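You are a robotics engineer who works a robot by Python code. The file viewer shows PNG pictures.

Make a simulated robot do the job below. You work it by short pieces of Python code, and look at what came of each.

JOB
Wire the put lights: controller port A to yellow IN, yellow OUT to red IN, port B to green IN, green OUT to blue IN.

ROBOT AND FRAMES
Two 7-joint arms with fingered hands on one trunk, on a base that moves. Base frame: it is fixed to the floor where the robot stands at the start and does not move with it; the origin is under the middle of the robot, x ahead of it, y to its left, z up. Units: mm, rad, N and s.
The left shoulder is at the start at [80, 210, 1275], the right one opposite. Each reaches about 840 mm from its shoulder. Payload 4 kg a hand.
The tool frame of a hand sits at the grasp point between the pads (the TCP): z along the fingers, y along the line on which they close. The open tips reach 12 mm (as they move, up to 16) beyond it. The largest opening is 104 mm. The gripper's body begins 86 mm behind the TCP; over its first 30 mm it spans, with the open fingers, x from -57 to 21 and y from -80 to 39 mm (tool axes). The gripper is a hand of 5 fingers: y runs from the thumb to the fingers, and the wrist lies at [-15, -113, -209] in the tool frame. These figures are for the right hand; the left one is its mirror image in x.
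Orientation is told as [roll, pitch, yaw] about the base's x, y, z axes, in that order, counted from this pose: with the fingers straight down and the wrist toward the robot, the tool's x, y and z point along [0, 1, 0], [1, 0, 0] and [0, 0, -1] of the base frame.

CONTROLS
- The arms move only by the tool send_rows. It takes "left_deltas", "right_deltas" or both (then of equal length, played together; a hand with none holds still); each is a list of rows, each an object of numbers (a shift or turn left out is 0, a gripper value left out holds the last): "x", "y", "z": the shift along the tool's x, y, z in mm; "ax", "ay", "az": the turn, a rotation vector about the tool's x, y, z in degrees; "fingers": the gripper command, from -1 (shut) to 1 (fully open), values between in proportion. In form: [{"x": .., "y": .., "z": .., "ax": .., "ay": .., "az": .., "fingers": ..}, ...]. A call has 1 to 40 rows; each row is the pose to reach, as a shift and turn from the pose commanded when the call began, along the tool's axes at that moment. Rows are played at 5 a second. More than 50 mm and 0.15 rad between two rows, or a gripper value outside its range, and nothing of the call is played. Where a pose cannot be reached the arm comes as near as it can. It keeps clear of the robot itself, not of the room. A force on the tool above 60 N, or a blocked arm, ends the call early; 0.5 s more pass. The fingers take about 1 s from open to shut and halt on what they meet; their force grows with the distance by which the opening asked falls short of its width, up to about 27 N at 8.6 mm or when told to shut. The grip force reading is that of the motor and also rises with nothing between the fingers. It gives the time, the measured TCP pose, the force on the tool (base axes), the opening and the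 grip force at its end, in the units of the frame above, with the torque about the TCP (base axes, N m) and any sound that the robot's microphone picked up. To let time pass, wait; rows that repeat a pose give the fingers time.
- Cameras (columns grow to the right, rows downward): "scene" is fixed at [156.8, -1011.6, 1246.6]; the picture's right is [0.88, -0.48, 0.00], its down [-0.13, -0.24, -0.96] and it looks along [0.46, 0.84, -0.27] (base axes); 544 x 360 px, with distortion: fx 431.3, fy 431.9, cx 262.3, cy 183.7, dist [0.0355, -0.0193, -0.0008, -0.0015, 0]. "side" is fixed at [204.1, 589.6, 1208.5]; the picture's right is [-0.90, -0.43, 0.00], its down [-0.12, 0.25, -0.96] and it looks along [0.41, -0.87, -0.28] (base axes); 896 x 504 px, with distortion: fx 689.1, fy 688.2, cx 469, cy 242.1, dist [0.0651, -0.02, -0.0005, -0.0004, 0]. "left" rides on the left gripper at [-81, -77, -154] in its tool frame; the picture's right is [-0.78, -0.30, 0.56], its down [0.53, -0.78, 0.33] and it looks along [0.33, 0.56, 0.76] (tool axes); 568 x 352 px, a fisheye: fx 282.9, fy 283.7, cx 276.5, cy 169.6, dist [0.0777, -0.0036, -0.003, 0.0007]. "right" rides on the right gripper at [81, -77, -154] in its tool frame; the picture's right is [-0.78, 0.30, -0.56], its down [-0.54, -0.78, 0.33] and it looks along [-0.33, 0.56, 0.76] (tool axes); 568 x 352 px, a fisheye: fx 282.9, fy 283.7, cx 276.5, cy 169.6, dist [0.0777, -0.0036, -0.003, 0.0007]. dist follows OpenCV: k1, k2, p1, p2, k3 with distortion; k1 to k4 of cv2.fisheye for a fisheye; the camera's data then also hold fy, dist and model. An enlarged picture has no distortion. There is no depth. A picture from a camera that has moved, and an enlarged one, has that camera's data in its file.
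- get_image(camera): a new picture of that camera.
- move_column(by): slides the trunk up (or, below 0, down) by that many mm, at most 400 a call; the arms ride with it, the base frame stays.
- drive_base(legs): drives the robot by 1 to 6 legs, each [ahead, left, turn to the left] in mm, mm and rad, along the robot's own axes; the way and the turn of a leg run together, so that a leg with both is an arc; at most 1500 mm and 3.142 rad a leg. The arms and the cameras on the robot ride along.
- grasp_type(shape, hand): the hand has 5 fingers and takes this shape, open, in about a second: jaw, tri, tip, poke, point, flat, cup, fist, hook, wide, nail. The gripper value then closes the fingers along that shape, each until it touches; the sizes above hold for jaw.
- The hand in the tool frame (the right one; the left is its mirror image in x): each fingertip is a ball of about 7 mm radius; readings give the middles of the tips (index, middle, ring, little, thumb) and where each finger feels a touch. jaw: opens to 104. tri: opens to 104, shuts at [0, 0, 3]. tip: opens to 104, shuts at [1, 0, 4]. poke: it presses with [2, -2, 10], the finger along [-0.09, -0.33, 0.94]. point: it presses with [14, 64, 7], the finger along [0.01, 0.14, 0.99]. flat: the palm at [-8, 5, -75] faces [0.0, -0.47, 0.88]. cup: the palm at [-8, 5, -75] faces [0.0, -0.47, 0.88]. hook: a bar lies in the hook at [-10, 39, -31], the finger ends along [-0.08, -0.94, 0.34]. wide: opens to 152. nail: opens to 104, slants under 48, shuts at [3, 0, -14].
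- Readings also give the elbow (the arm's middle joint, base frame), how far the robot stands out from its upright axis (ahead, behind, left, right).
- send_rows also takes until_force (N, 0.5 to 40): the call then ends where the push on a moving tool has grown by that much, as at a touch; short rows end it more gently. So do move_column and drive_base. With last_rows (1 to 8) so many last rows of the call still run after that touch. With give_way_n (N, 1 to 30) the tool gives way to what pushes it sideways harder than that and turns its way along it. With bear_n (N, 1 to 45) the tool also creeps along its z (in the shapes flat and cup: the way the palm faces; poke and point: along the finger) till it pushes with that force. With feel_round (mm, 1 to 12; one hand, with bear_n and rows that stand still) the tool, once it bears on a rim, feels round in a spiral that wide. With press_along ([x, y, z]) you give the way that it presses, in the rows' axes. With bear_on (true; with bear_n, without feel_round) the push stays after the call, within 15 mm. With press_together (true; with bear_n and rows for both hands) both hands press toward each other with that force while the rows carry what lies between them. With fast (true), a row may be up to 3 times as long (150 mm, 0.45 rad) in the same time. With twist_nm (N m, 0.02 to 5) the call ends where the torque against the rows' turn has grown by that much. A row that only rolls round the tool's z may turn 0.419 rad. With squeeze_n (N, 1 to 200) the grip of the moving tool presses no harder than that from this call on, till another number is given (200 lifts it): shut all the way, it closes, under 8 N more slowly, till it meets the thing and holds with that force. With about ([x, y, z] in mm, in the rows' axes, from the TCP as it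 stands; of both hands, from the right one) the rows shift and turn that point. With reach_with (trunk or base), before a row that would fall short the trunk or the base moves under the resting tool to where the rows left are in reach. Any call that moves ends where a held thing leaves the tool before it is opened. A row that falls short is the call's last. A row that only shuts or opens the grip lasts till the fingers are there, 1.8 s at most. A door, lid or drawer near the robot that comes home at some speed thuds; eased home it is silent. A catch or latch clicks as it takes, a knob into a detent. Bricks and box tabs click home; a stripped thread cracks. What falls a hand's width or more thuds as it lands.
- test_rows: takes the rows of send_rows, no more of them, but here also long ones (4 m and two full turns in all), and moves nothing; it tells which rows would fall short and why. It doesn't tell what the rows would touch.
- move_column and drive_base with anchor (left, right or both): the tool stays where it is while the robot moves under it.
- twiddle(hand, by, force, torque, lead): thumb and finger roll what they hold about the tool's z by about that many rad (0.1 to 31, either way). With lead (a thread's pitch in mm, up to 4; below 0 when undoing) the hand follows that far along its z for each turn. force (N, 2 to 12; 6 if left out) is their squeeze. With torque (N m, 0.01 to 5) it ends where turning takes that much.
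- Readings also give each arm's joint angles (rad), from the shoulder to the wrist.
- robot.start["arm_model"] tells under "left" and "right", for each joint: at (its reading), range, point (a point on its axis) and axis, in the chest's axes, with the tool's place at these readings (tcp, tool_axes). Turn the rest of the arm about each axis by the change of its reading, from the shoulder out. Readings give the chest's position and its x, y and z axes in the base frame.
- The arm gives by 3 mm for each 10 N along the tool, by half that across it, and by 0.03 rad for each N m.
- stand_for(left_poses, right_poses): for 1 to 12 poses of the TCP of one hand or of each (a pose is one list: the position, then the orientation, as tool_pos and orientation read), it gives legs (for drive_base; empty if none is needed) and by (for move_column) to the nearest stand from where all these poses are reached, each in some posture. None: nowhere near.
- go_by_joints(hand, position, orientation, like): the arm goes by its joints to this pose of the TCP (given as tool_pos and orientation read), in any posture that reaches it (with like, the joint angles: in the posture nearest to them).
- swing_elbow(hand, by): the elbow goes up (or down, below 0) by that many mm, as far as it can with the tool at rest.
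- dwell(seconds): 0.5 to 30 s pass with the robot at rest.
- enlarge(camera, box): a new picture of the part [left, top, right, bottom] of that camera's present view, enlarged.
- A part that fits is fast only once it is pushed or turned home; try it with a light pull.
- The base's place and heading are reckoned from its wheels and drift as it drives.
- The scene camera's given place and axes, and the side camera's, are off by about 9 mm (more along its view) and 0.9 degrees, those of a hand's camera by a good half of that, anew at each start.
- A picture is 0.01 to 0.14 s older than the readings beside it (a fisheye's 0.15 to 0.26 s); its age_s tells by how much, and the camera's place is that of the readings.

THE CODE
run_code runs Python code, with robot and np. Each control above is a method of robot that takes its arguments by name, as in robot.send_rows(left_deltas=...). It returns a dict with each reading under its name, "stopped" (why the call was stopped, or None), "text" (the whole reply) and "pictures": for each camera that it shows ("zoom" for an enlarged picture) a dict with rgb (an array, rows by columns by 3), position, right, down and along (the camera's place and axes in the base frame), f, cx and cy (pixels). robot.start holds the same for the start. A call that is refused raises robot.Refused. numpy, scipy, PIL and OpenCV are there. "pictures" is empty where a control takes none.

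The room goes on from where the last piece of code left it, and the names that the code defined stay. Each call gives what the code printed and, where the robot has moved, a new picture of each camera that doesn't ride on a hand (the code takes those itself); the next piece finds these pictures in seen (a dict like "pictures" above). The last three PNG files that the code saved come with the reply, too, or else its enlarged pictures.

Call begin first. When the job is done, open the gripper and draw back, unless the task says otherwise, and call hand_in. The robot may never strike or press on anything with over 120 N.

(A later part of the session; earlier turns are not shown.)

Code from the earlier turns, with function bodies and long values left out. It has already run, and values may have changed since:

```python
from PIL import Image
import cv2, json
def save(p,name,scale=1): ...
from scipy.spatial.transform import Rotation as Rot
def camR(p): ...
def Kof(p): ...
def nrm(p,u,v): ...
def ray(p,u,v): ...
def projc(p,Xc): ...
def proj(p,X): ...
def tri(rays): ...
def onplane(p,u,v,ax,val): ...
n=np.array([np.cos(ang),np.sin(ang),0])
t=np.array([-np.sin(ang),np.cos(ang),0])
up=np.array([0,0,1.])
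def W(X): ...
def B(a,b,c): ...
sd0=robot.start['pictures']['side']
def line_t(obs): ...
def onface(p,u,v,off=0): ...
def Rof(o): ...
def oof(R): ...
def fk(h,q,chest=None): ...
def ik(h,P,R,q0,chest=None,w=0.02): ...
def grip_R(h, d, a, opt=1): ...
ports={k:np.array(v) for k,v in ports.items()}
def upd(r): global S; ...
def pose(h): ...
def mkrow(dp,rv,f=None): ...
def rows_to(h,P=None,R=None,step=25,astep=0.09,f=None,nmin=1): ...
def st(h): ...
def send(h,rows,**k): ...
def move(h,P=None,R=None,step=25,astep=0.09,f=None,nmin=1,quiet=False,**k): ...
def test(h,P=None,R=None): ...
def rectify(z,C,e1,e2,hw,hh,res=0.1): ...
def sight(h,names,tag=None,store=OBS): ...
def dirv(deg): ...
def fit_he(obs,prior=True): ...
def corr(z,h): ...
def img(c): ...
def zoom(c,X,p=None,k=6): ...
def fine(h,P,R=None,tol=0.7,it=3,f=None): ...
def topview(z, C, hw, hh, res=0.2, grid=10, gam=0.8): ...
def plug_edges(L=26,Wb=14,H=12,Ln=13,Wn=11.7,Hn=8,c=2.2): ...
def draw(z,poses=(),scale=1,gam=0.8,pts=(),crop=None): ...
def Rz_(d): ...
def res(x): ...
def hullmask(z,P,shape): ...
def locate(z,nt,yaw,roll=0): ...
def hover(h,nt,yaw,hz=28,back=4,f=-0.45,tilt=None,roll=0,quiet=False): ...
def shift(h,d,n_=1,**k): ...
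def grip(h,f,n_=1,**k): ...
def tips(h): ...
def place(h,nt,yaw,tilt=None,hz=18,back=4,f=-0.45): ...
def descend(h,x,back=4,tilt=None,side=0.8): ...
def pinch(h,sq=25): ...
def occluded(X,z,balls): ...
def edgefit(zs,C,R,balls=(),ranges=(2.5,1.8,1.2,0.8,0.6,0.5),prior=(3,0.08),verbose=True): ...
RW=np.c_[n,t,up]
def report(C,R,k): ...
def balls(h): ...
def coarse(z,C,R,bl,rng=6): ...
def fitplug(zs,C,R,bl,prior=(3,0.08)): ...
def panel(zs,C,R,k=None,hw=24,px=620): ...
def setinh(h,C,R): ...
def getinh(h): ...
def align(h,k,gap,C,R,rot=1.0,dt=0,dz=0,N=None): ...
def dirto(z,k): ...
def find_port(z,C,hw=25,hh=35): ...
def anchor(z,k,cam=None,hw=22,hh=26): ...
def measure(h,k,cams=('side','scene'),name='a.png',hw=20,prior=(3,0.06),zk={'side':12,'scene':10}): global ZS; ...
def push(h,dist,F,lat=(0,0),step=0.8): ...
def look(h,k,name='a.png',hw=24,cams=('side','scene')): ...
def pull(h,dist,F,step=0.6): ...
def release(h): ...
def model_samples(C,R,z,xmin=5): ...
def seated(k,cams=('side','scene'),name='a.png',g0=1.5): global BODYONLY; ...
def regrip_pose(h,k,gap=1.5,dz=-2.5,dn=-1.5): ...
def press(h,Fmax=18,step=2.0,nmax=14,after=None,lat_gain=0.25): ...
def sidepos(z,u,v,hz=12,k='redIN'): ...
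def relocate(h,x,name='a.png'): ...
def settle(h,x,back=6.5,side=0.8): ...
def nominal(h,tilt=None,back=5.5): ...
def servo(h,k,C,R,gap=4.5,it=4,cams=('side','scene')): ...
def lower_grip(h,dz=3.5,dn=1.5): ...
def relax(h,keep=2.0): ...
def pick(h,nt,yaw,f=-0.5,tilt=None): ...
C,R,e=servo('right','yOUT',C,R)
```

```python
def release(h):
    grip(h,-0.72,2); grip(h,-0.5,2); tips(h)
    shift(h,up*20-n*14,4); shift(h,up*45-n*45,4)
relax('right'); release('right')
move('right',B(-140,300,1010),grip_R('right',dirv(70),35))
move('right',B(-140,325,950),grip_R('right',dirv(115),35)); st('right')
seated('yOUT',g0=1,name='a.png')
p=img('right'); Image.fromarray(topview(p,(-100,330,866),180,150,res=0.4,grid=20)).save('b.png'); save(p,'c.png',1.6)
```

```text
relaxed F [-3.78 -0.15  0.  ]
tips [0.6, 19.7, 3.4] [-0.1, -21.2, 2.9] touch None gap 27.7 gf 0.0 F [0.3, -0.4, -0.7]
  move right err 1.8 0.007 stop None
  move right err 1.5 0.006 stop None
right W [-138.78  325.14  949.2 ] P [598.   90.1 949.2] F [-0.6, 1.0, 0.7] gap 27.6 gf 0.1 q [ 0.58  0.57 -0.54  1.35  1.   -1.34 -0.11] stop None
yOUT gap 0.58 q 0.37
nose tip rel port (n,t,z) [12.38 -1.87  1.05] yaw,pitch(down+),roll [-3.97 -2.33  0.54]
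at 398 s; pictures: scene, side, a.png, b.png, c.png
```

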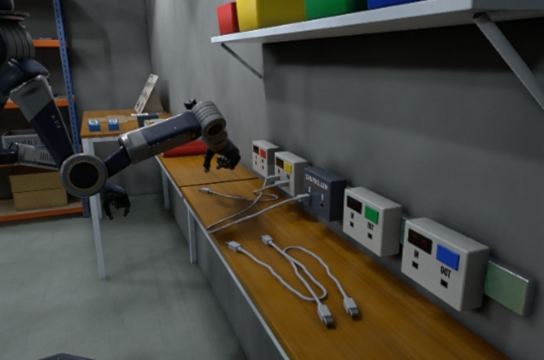

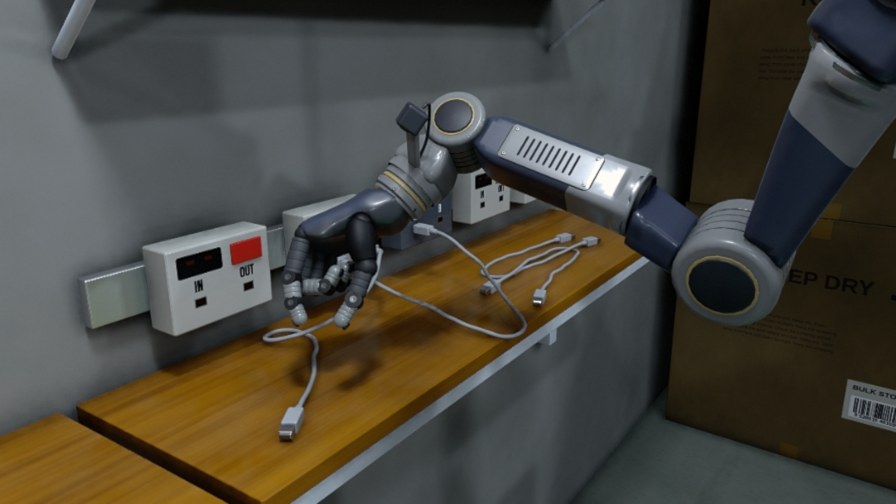

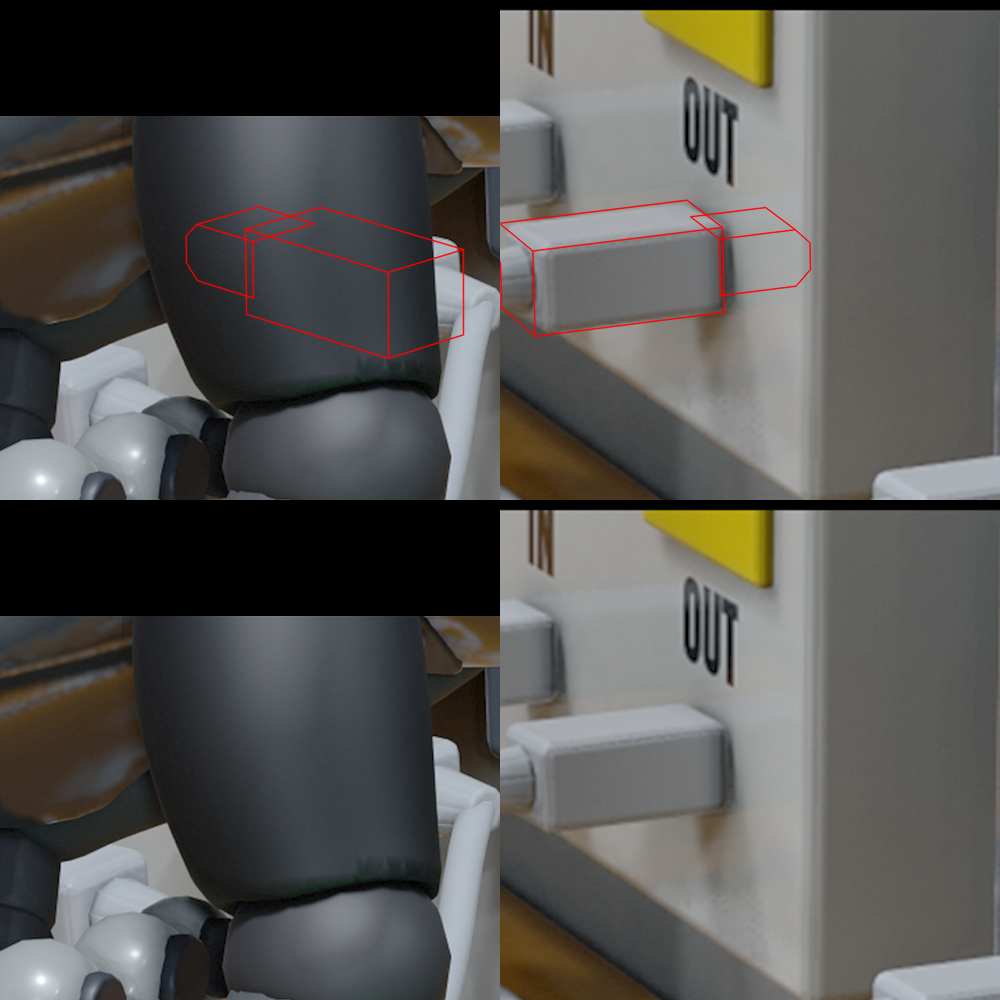

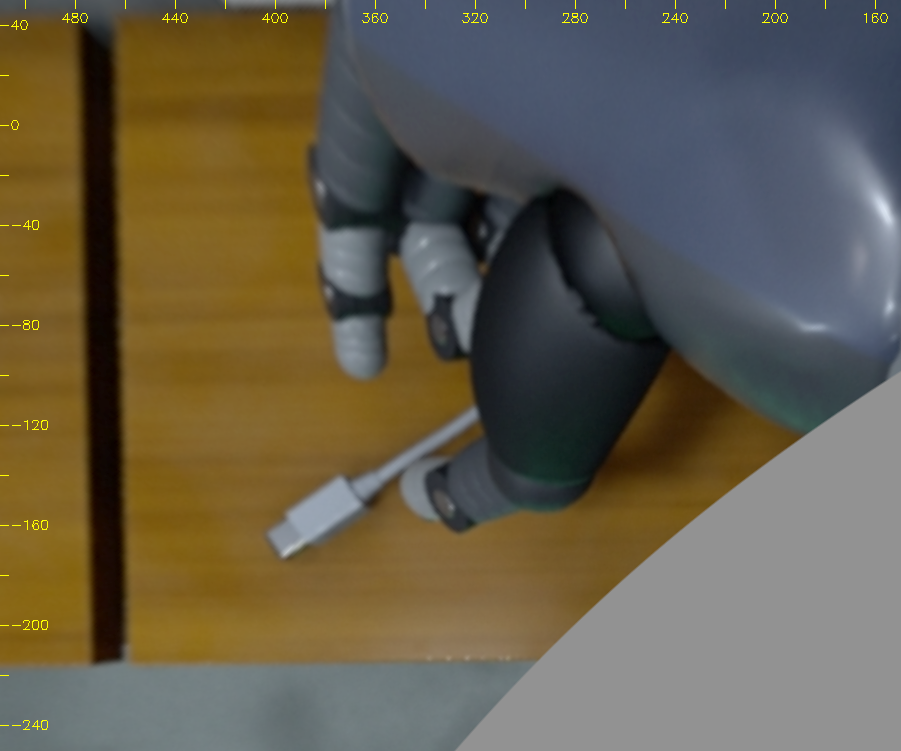

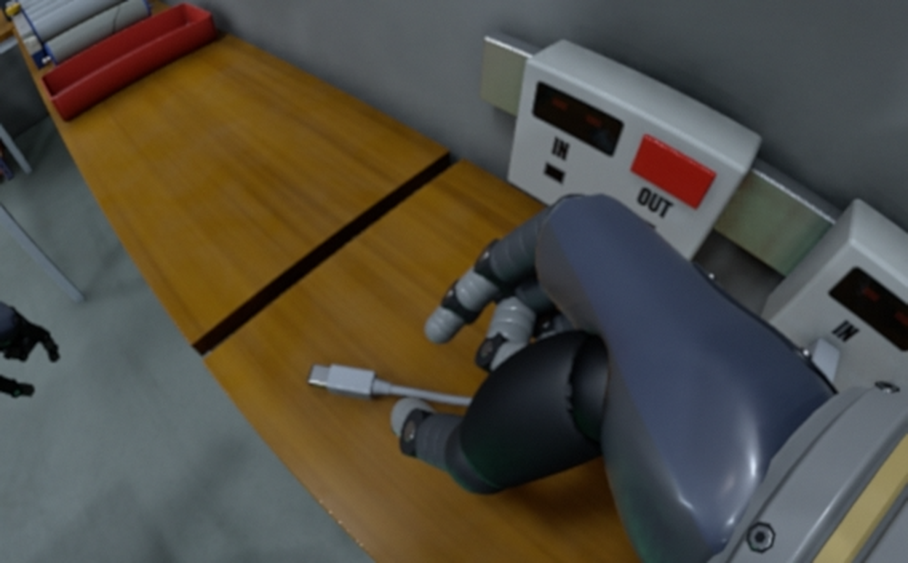

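```python
x=pick('right',(-154,381),124)
```

```text
plug [-152.31  379.92  124.85] score 1.44
  move right err 6.4 0.000 stop stopped in row 7 (right hand): the force on the tool changed by as much as was asked; the commanded pose now lies on the row's line, as far along as the tool got
down [-147.33  377.26  872.9 ] target [-148.23  375.45  871.8 ] touch [[-4.7, 21.0, 11.0], None, None, None, None] F [0.8, 0.3, 0.7]
plug [-151.64  378.61  123.97] score 1.42 in tool [0.5  0.9  9.14]
z 870.4 touch [[-4.3, 12.8, 9.8], None, None, None, [-4.9, -14.5, 9.2]]
z 870.7 lifts 2 touch None
tips [1.4, 13.2, 3.6] [-0.7, -12.8, 2.7] touch [[0.0, 7.9, 4.2], None, None, None, [-0.8, -8.6, 3.5]] gap 10.0 gf 2.9 F [0.9, 0.4, -0.3]
tips [1.4, 12.2, 3.9] [-0.7, -12.8, 2.7] touch [[1.0, 7.8, 4.4], None, None, None, [-0.1, -7.9, 3.3]] gap 9.2 gf 11.2 F [0.7, -0.4, -0.3]
at 413 s; pictures: scene, side, a.png, b.png, c.png
```

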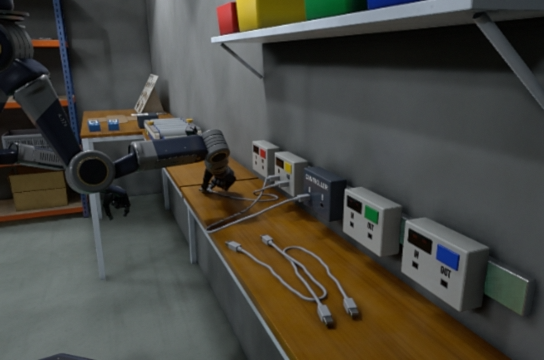

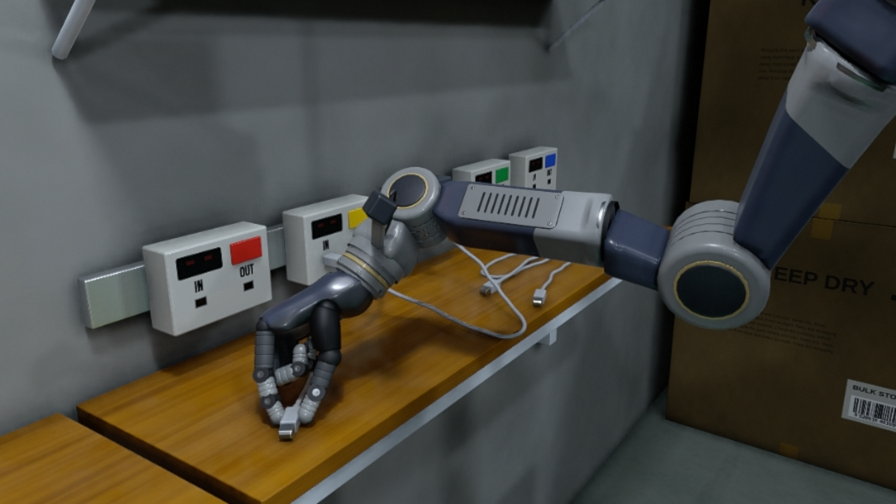

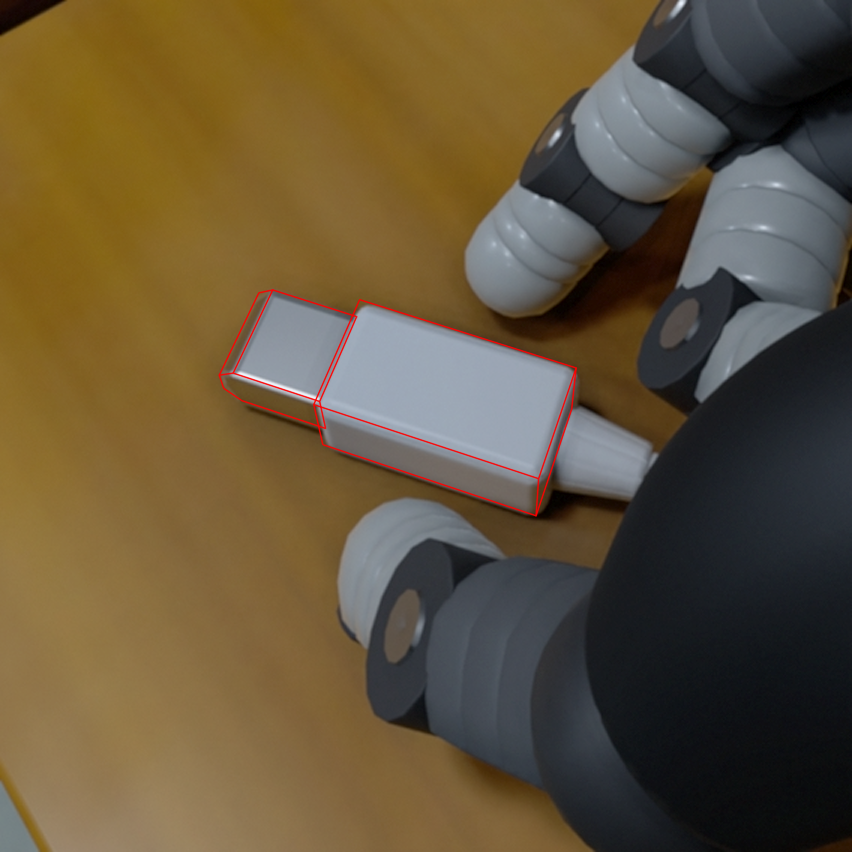

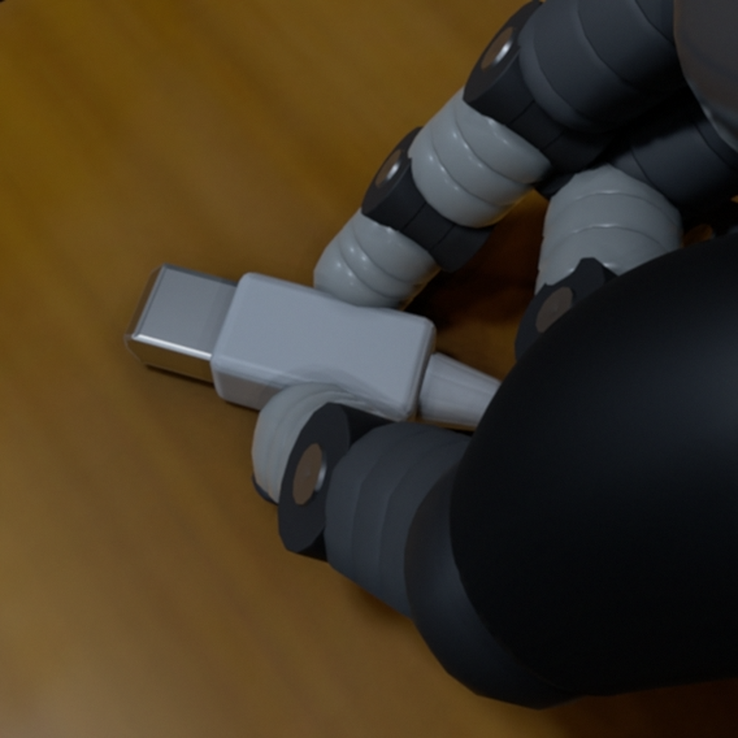

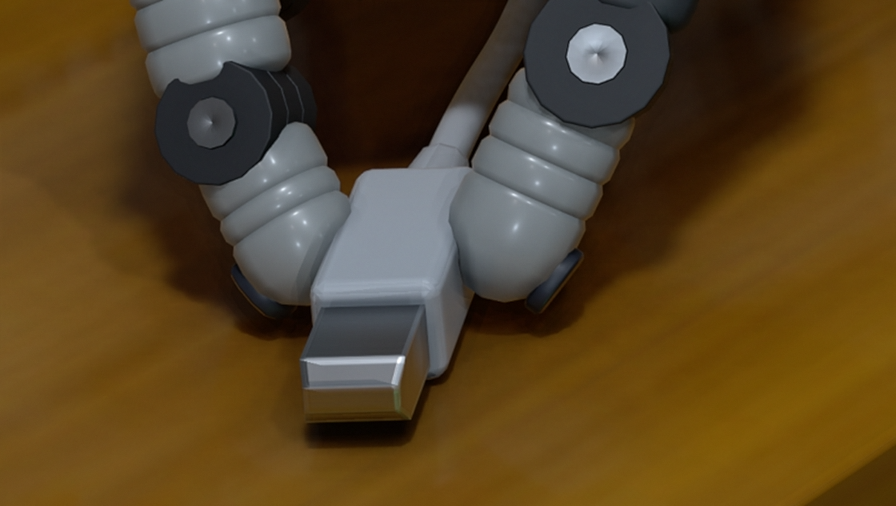

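```python
shift('right',up*15,4); tips('right')
move('right',B(-130,385,950),grip_R('right',dirv(85),35),step=10,astep=0.06); tips('right')
move('right',B(-85,365,960),grip_R('right',dirv(8),35),step=10,astep=0.06); tips('right')
nominal('right'); C,R=getinh('right'); align('right','redIN',16,C,R); st('right')
C,R=measure('right','redIN',hw=24,prior=(4,0.1))
```

```text
tips [1.4, 12.2, 3.9] [-0.7, -12.8, 2.7] touch [[1.2, 8.2, 4.5], None, None, None, [-0.1, -6.9, 2.9]] gap 9.1 gf 11.5 F [-0.4, -0.3, -0.6]
  move right err 2.4 0.007 stop None
tips [1.4, 12.2, 3.9] [-0.7, -12.8, 2.7] touch [[0.7, 8.1, 3.9], None, None, None, [-0.6, -7.0, 3.5]] gap 9.1 gf 11.2 F [0.3, 0.2, -1.0]
  move right err 3.4 0.003 stop None
tips [1.4, 12.2, 3.9] [0.9, -12.5, 2.4] touch [[1.1, 8.1, 4.3], None, None, None, [0.9, -7.1, 3.2]] gap 8.7 gf 11.6 F [-0.4, -0.6, 0.6]
right W [-44.83 358.36 948.2 ] P [695.7 109.7 948.2] F [-0.3, -1.0, 0.5] gap 8.7 gf 11.4 q [-0.27  0.85 -0.39  0.87 -0.57 -1.68  2.39] stop None
ray miss [0. 0.] q 0.69
nose tip rel port (n,t,z) [-13.98   1.8    0.9 ] yaw,pitch(down+),roll [ 2.06 -2.6   2.45]
at 426 s; pictures: scene, side, a.png
```

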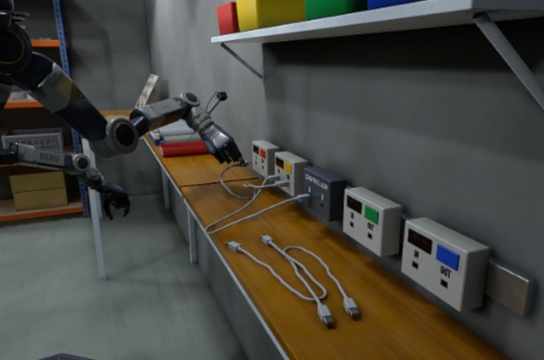

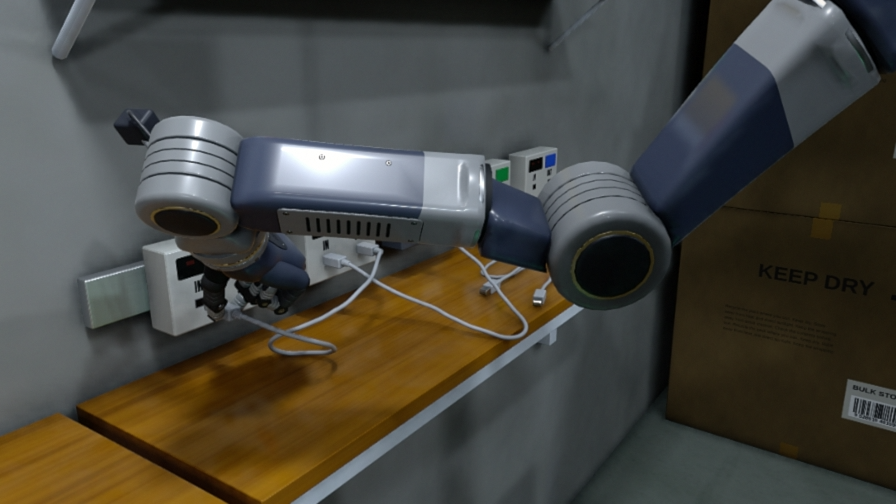

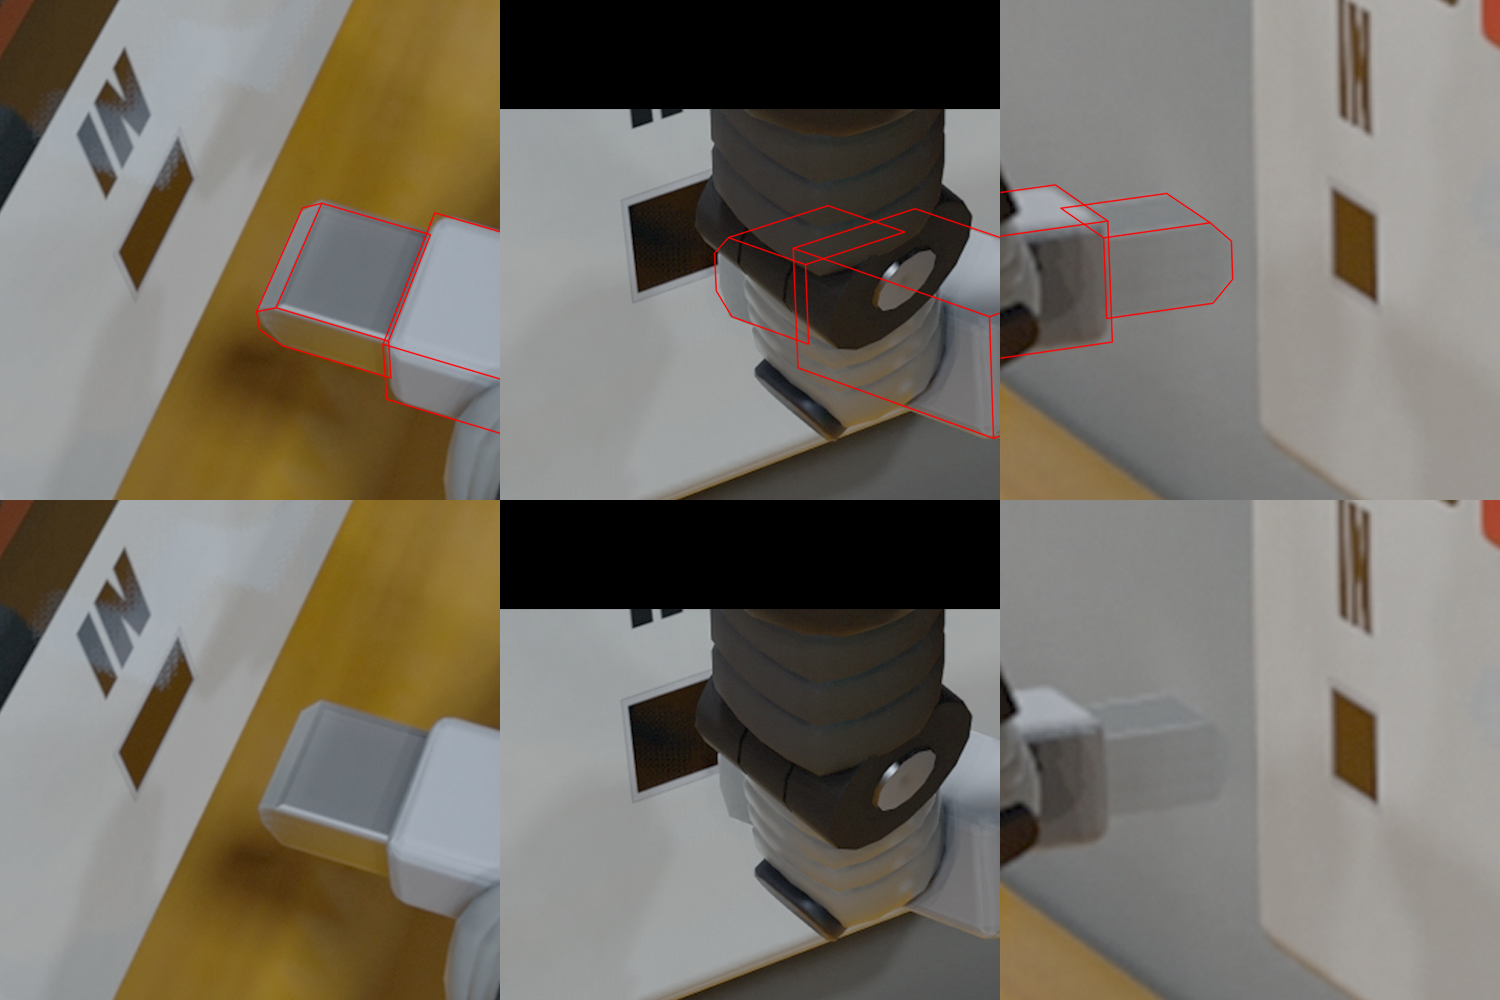

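```python
def panel(zs,C,R,k=None,hw=24,px=620):
    ims=[]
    for z in zs:
        c=C+R@np.array([20,0,0]); 
        if k: c=(c+ports[k])/2
        sc=z['f']/((c-z['position'])@z['along']); s=px/(2*hw*sc); u,v=proj(z,c)[0]
        M=np.array([[s,0,px/2-s*u],[0,s,px/2-s*v]]); z2=dict(z); z2['rgb']=cv2.warpAffine(np.asarray(z['rgb']).astype(np.uint8),M,(px,px),flags=cv2.INTER_CUBIC)
        z2['f']=z['f']*s; z2['cx']=z['cx']*s+M[0,2]; z2['cy']=z['cy']*s+M[1,2]
        a=draw(z2,[(C,R)],1,gam=0.6)
        if k:
            q=proj(z2,np.array([ports[k]+t*i*6.5+up*j*4.5 for i,j in((1,1),(1,-1),(-1,-1),(-1,1))])); cv2.polylines(a,[(q*16).astype(np.int32)],True,(0,255,0),1,cv2.LINE_AA,4)
        ims.append(np.vstack([a,draw(z2,[],1,gam=0.6)]))
    return Image.fromarray(np.hstack(ims))
def servo(h,k,C,R,gap=4.5,it=4,cams=('side','scene')):
    for i in range(it):
        if i<2: align(h,k,gap,C,R,rot=1.0 if i==0 else 0.5)
        else: shift(h,-0.6*(t*e[1]+up*e[2]),2)
        C,R=measure(h,k,cams=cams)
        e=RW.T@(C+R[:,0]*26.5-ports[k]); a=np.degrees(Rot.from_matrix(RW.T@R).magnitude())
        if abs(e[1])<0.6 and abs(e[2])<0.9 and a<3.5: break
    return C,R,e
C,R,e=servo('right','redIN',C,R,cams=('scene',))
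```

```text
ray miss [0. 0.] q 0.71
nose tip rel port (n,t,z) [-5.25  0.42 -1.27] yaw,pitch(down+),roll [ 0.34 -0.27 -0.86]
ray miss [0. 0.] q 0.72
nose tip rel port (n,t,z) [-4.12  0.37  0.82] yaw,pitch(down+),roll [ 0.79 -0.26 -0.64]
at 429 s; pictures: scene, side, a.png
```

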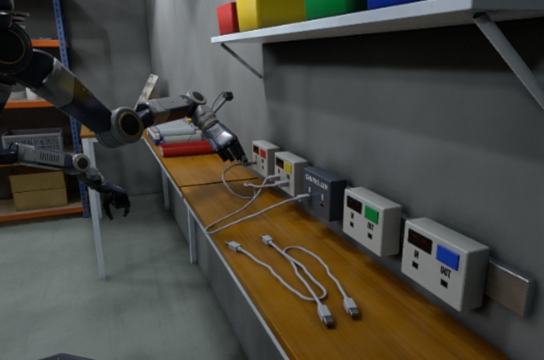

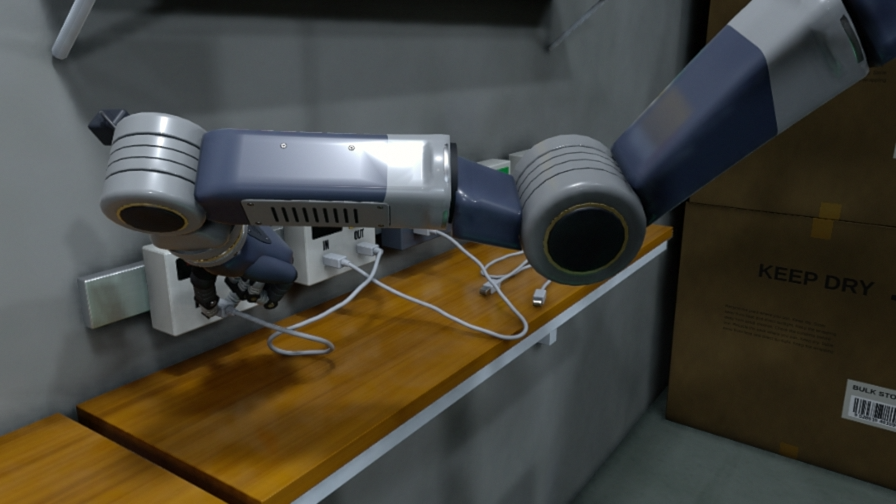

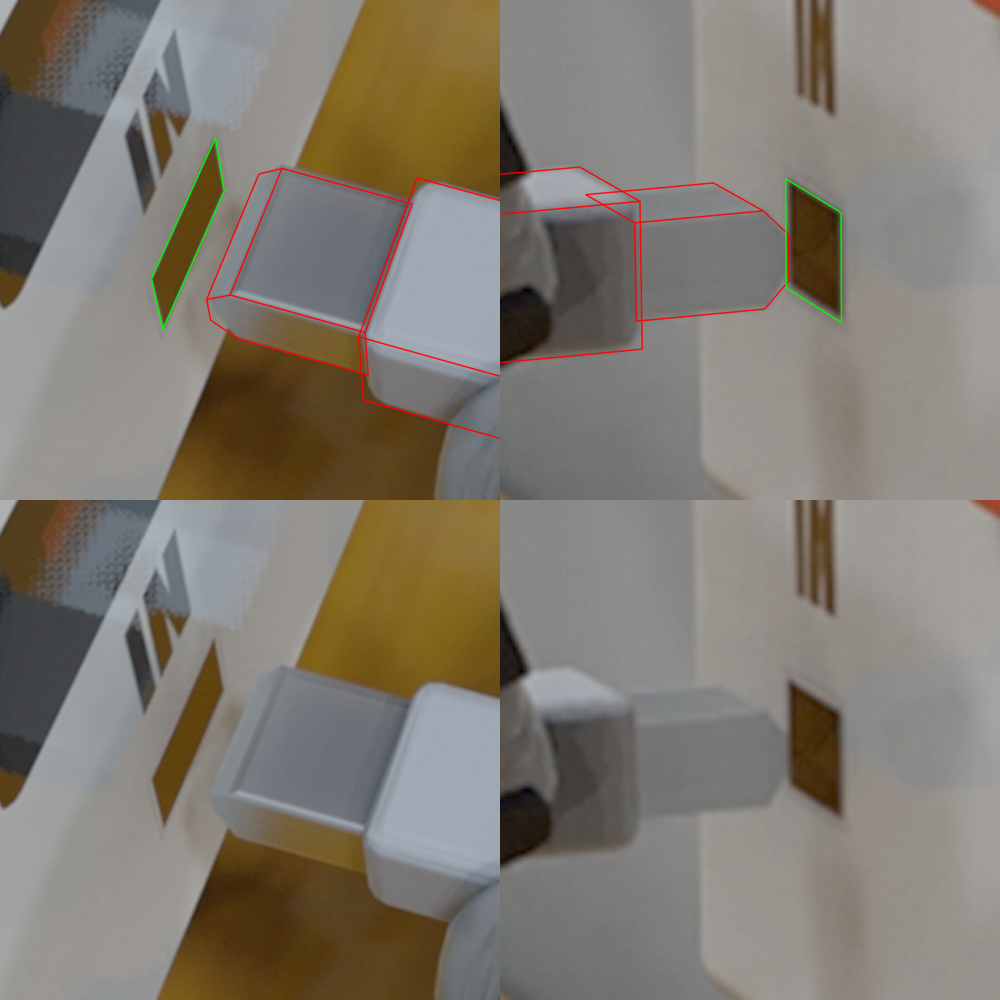

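```python
st('right')
r=push('right',-e[0]+5.5,4,lat=(-e[1]*0.7,-e[2]*0.7)); look('right','redIN','a.png'); st('right')
```

```text
right W [-35.24 357.71 949.1 ] P [705.1 107.7 949.1] F [-1.7, 0.0, -1.0] gap 8.6 gf 11.9 q [-0.3   0.95 -0.38  0.7  -0.56 -1.69  2.41] stop None
push [-24.88 356.57 951.2 ] F(n,t,z) [-3.31  1.24  0.3 ] gf 24.7 gap 7.9 | None
right W [-24.88 356.57 951.2 ] P [715.2 105.1 951.2] F [-3.1, 1.7, 0.3] gap 7.9 gf 24.7 q [-0.3   0.98 -0.37  0.63 -0.56 -1.65  2.41] stop None
at 432 s; pictures: scene, side, a.png
```

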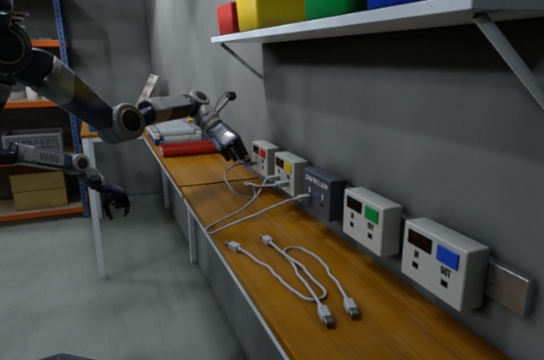

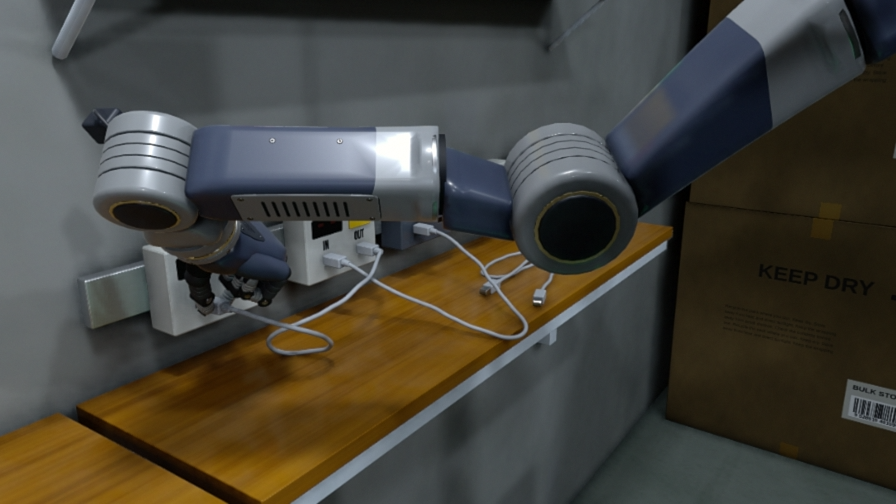

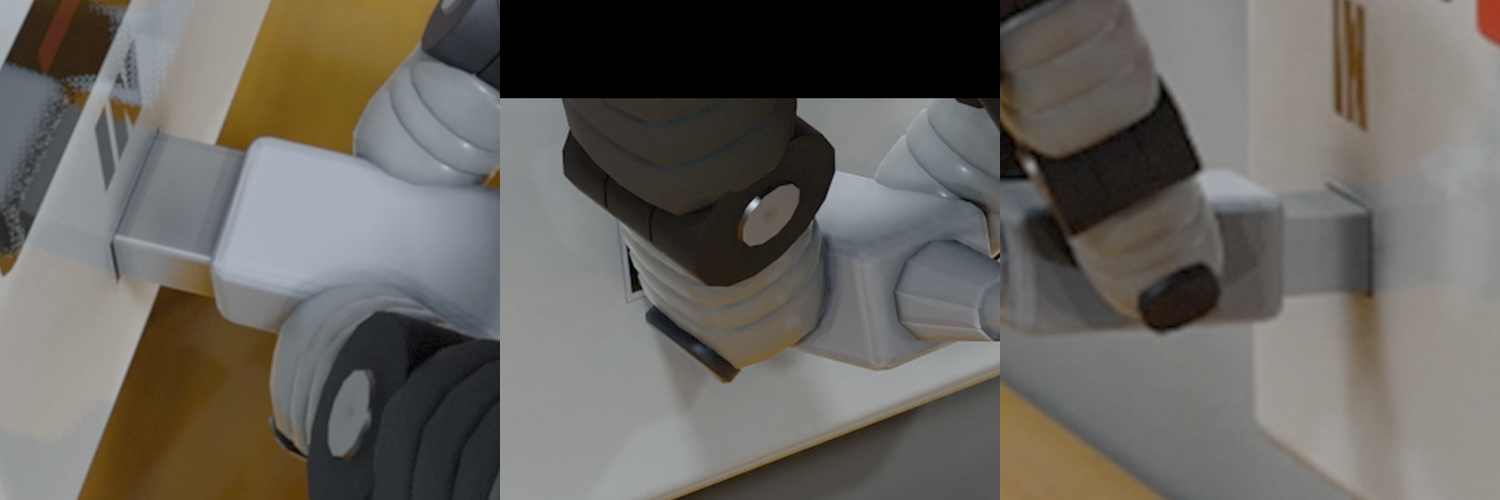

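```python
sn=press('right',12,2.2,10); look('right','redIN','a.png'); st('right')
if not sn and W(pose('right')[0])[0]>-22.5:
    lower_grip('right',dz=2.8,dn=1.5)
sn=press('right',15,2.2,10); look('right','redIN','b.png'); st('right')
```

```text
0 [-23.96 357.2  950.7 ] [-3.11  0.06  0.34] gap 7.6 [] 
1 [-22.7  356.88 948.9 ] [-5.95  0.73  0.54] gap 7.6 [] 
2 [-21.41 356.35 949.6 ] [-7.73  0.34  0.15] gap 7.6 [] 
3 [-20.34 357.32 950.2 ] [-10.8    0.09   0.81] gap 7.7 [] 
4 [-17.93 356.75 949.7 ] [-13.72  -0.02  -0.03] gap 7.7 [] 
right W [-17.93 356.75 949.7 ] P [722.1 104.3 949.7] F [-13.2, 2.1, -0.1] gap 7.7 gf 25.1 q [-0.31  1.03 -0.36  0.55 -0.54 -1.62  2.42] stop None
relaxed F [-0.06  0.34 -0.35]
None None
tips [0.9, 11.9, 3.5] [-0.2, -12.4, 3.8] touch [[1.2, 6.0, 3.8], None, None, None, [-0.7, -8.9, 2.9]] gap 12.0 gf 7.4 F [1.3, 0.6, 0.2]
tips [0.9, 11.9, 3.5] [-1.3, -11.4, 2.0] touch [[1.0, 7.7, 2.8], None, None, None, [-1.0, -6.4, 2.9]] gap 9.9 gf 25.1 F [2.4, -0.3, 0.5]
0 [-22.33 357.13 946.7 ] [-3.11  0.33  0.03] gap 9.7 [] 
1 [-21.42 357.87 945.  ] [-7.23  0.19  0.19] gap 9.7 [] 
2 [-21.21 357.8  945.1 ] [-9.35  0.09  0.18] gap 9.7 [] 
3 [-16.83 357.51 946.  ] [-8.93  0.47  0.13] gap 9.5 ['heard: snap'] 
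4 [-16.43 357.57 946.3 ] [-11.04   0.52   0.04] gap 8.9 [] 
5 [-15.92 356.83 945.3 ] [-14.85   1.7   -1.11] gap 9.5 [] 
6 [-14.74 357.   946.4 ] [-16.52   0.63   0.17] gap 9.6 [] 
right W [-14.74 357.   946.4 ] P [725.3 104.1 946.4] F [-16.1, 3.0, 0.5] gap 9.6 gf 25.2 q [-0.32  1.05 -0.36  0.49 -0.54 -1.59  2.44] stop None
at 456 s; pictures: scene, side, a.png, b.png
```

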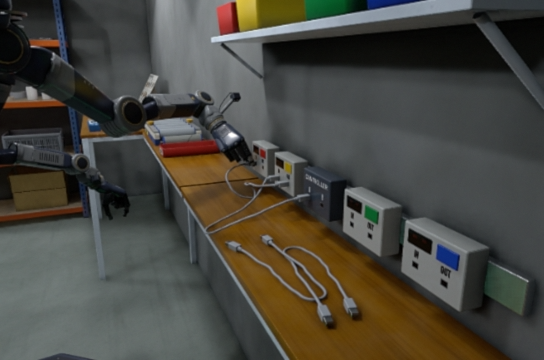

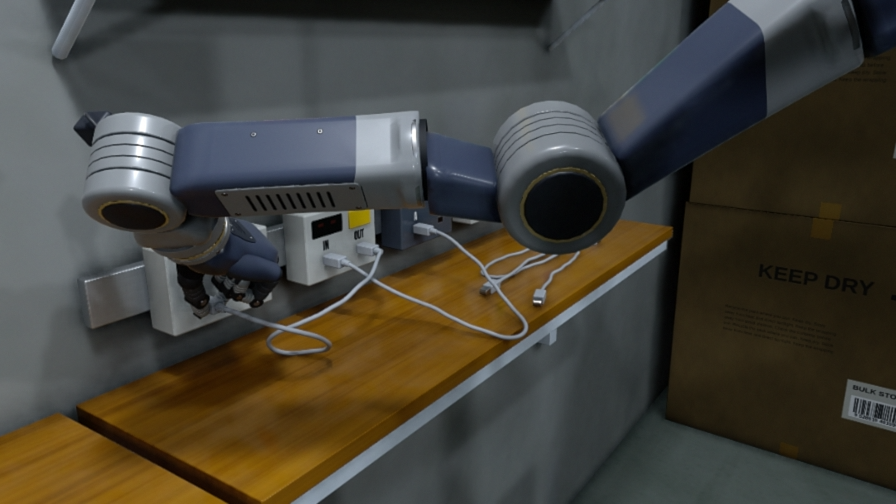

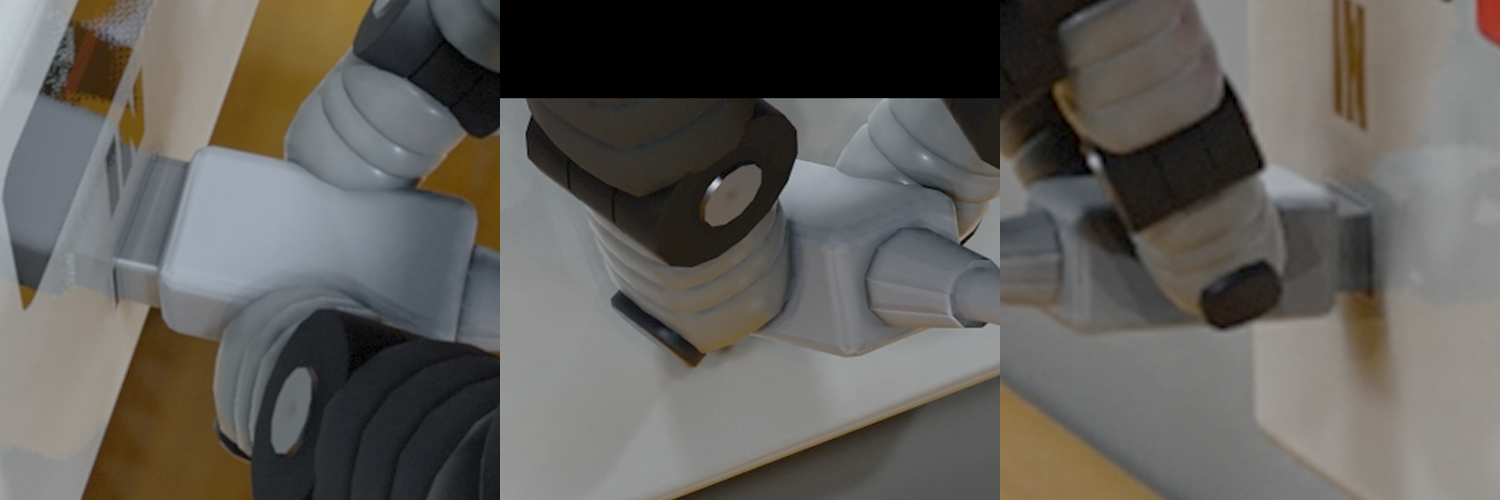

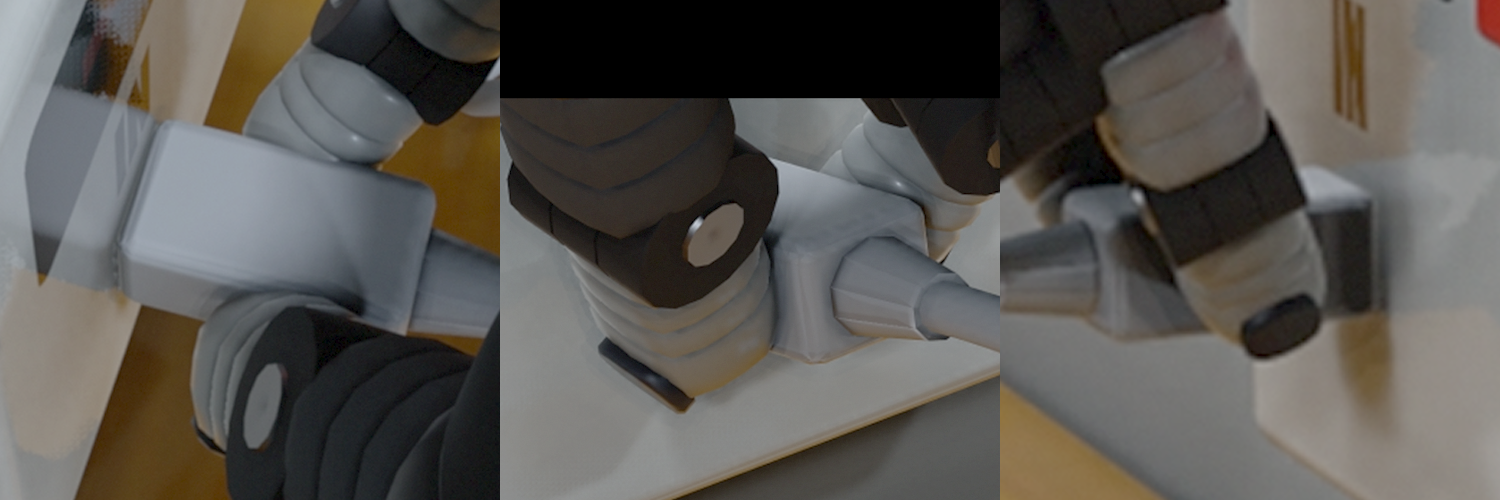

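```python
relax('right'); release('right')
move('right',B(-200,300,1040),grip_R('right',dirv(30),35))
move('right',B(-260,120,1040),grip_R('right',dirv(30),35)); st('right')
for k in ['redIN','yOUT','yIN']: seated(k,g0=1,name=None)
for k in ['gIN','gOUT','bIN']:
    for cm,kk in(('side',12),('scene',6)):
        z=zoom(cm,ports[k],k=kk); a=anchor(z,k,cm,25,25); print(k,cm,None if a is None else a['off'])
p=img('right'); save(p,'a.png',2)
```

```text
relaxed F [-3.1   0.45 -0.2 ]
tips [0.1, 19.5, 3.3] [-0.2, -21.0, 2.4] touch None gap 25.1 gf 0.0 F [0.2, -0.1, -0.9]
  move right err 2.7 0.005 stop None
  move right err 1.5 0.003 stop None
right W [-260.33  118.88 1040.9 ] P [ 448.5  -96.9 1040.9] F [1.1, -0.3, 0.0] gap 25.0 gf 0.0 q [ 0.55 -0.01 -0.15  2.38 -0.1  -1.52  0.95] stop None
redIN gap 0.27 q 0.60
nose tip rel port (n,t,z) [12.71  0.62  0.93] yaw,pitch(down+),roll [ 2.43 -1.63  0.75]
yOUT gap 0.67 q 0.58
nose tip rel port (n,t,z) [12.29  1.56  1.06] yaw,pitch(down+),roll [ 3.8  -1.85 -1.08]
yIN gap 0.76 q 0.55
nose tip rel port (n,t,z) [12.21  1.52  1.11] yaw,pitch(down+),roll [ 3.79 -2.06 -1.29]
gIN side [-0.38 -0.06 -0.43]
gIN scene [-4.36  1.86 -3.94]
gOUT side [-1.24 -0.52 -0.  ]
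gOUT scene [-4.2   1.91 -3.8 ]
  port not found side bIN 0.7714157104492188 (np.float64(11.987720881402494), np.float64(8.004326654970646))
bIN side None
bIN scene [-3.48  1.69 -3.42]
at 469 s; pictures: scene, side, a.png
```

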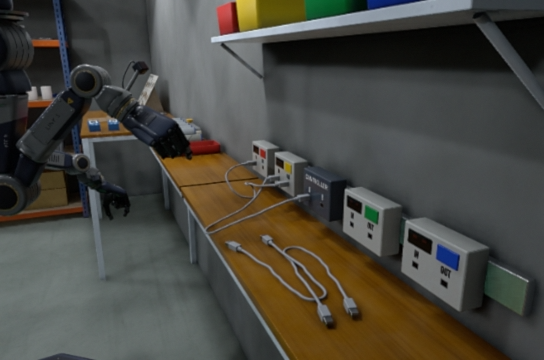

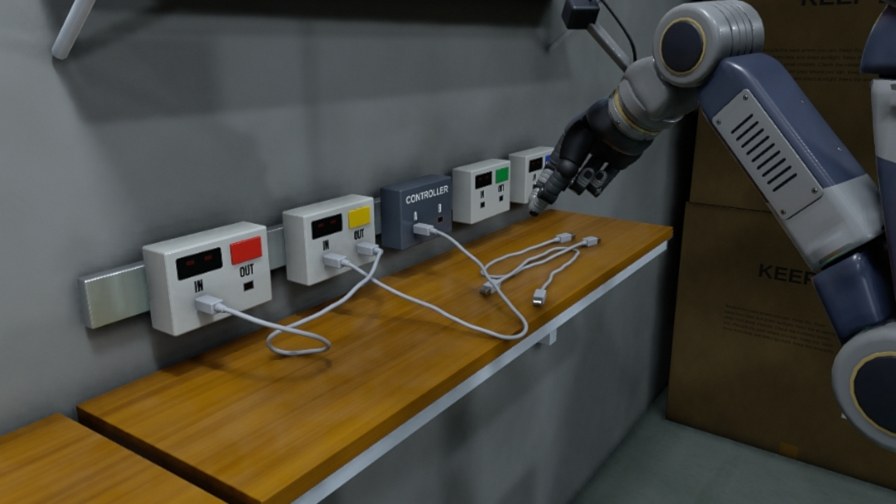

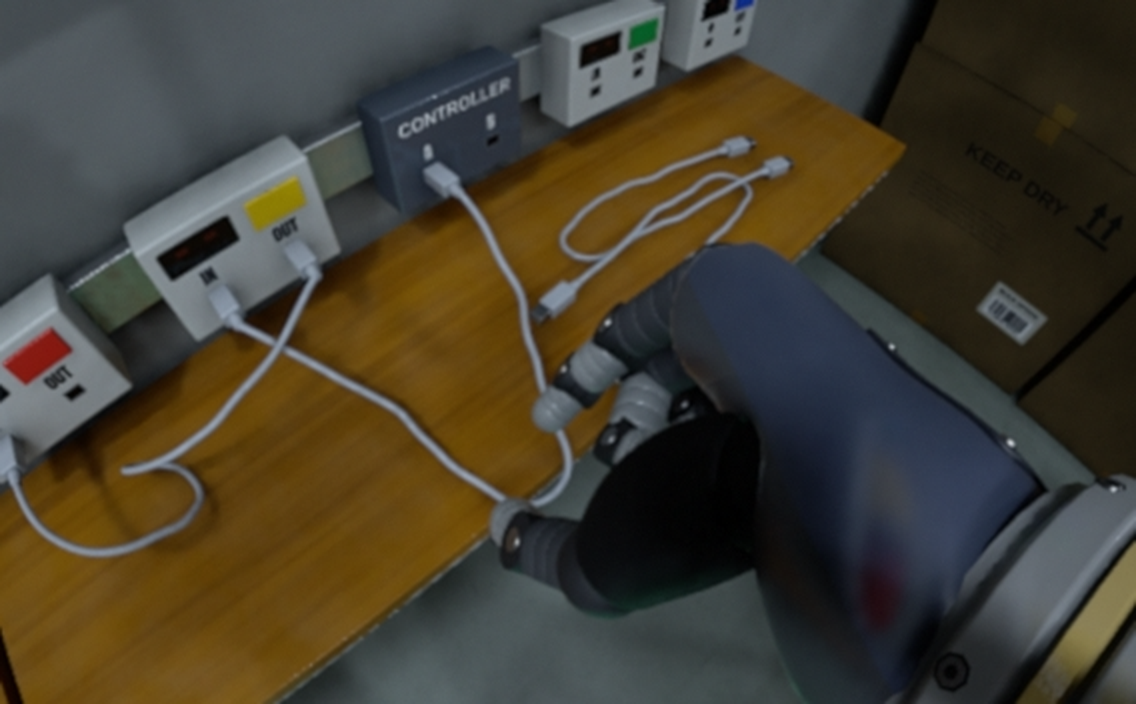

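```python
print('cartons',onplane(sd0,668,418,2,0),onplane(sd0,890,482,2,0),'bench end',W(onplane(sd0,673,228,2,865)))
C,R=seated('A',g0=1,name=None)
nominal('right'); P,Rt=regrip_pose('right','A',1.2,dz=-3.0,dn=-0.5); print(W(P))
move('right',B(-110,0,1010),Rt); move('right',P+up*25-n*12,Rt,step=12); fine('right',P+up*25-n*12,Rt,tol=1,it=1)
z=zoom('right',ports['A']-n*15,k=4)
BODYONLY=True
Cq,Rq=fitplug([z],ports['A']-n*14.7,RW,balls('right'),(1,0.03)); BODYONLY=False
print(W(Cq),W(ports['A']-n*14.7)); Image.fromarray(draw(z,[(Cq,Rq)],1.5)).save('a.png')
```

```text
cartons [  494.92 -1556.61     0.  ] [ -123.9 -1484.5     0. ] bench end [-213.22 -520.61  865.  ]
A gap 0.83 q 0.59
nose tip rel port (n,t,z) [12.16  1.16  0.67] yaw,pitch(down+),roll [ 1.99 -1.14 -3.34]
[-19.19  -1.94 948.72]
  move right err 3.2 0.004 stop None
  move right err 5.2 0.007 stop None
ray miss 0 q 0.73
[-13.13   0.22 948.72] [-13.19  -0.94 945.22]
at 475 s; pictures: scene, side, a.png
```

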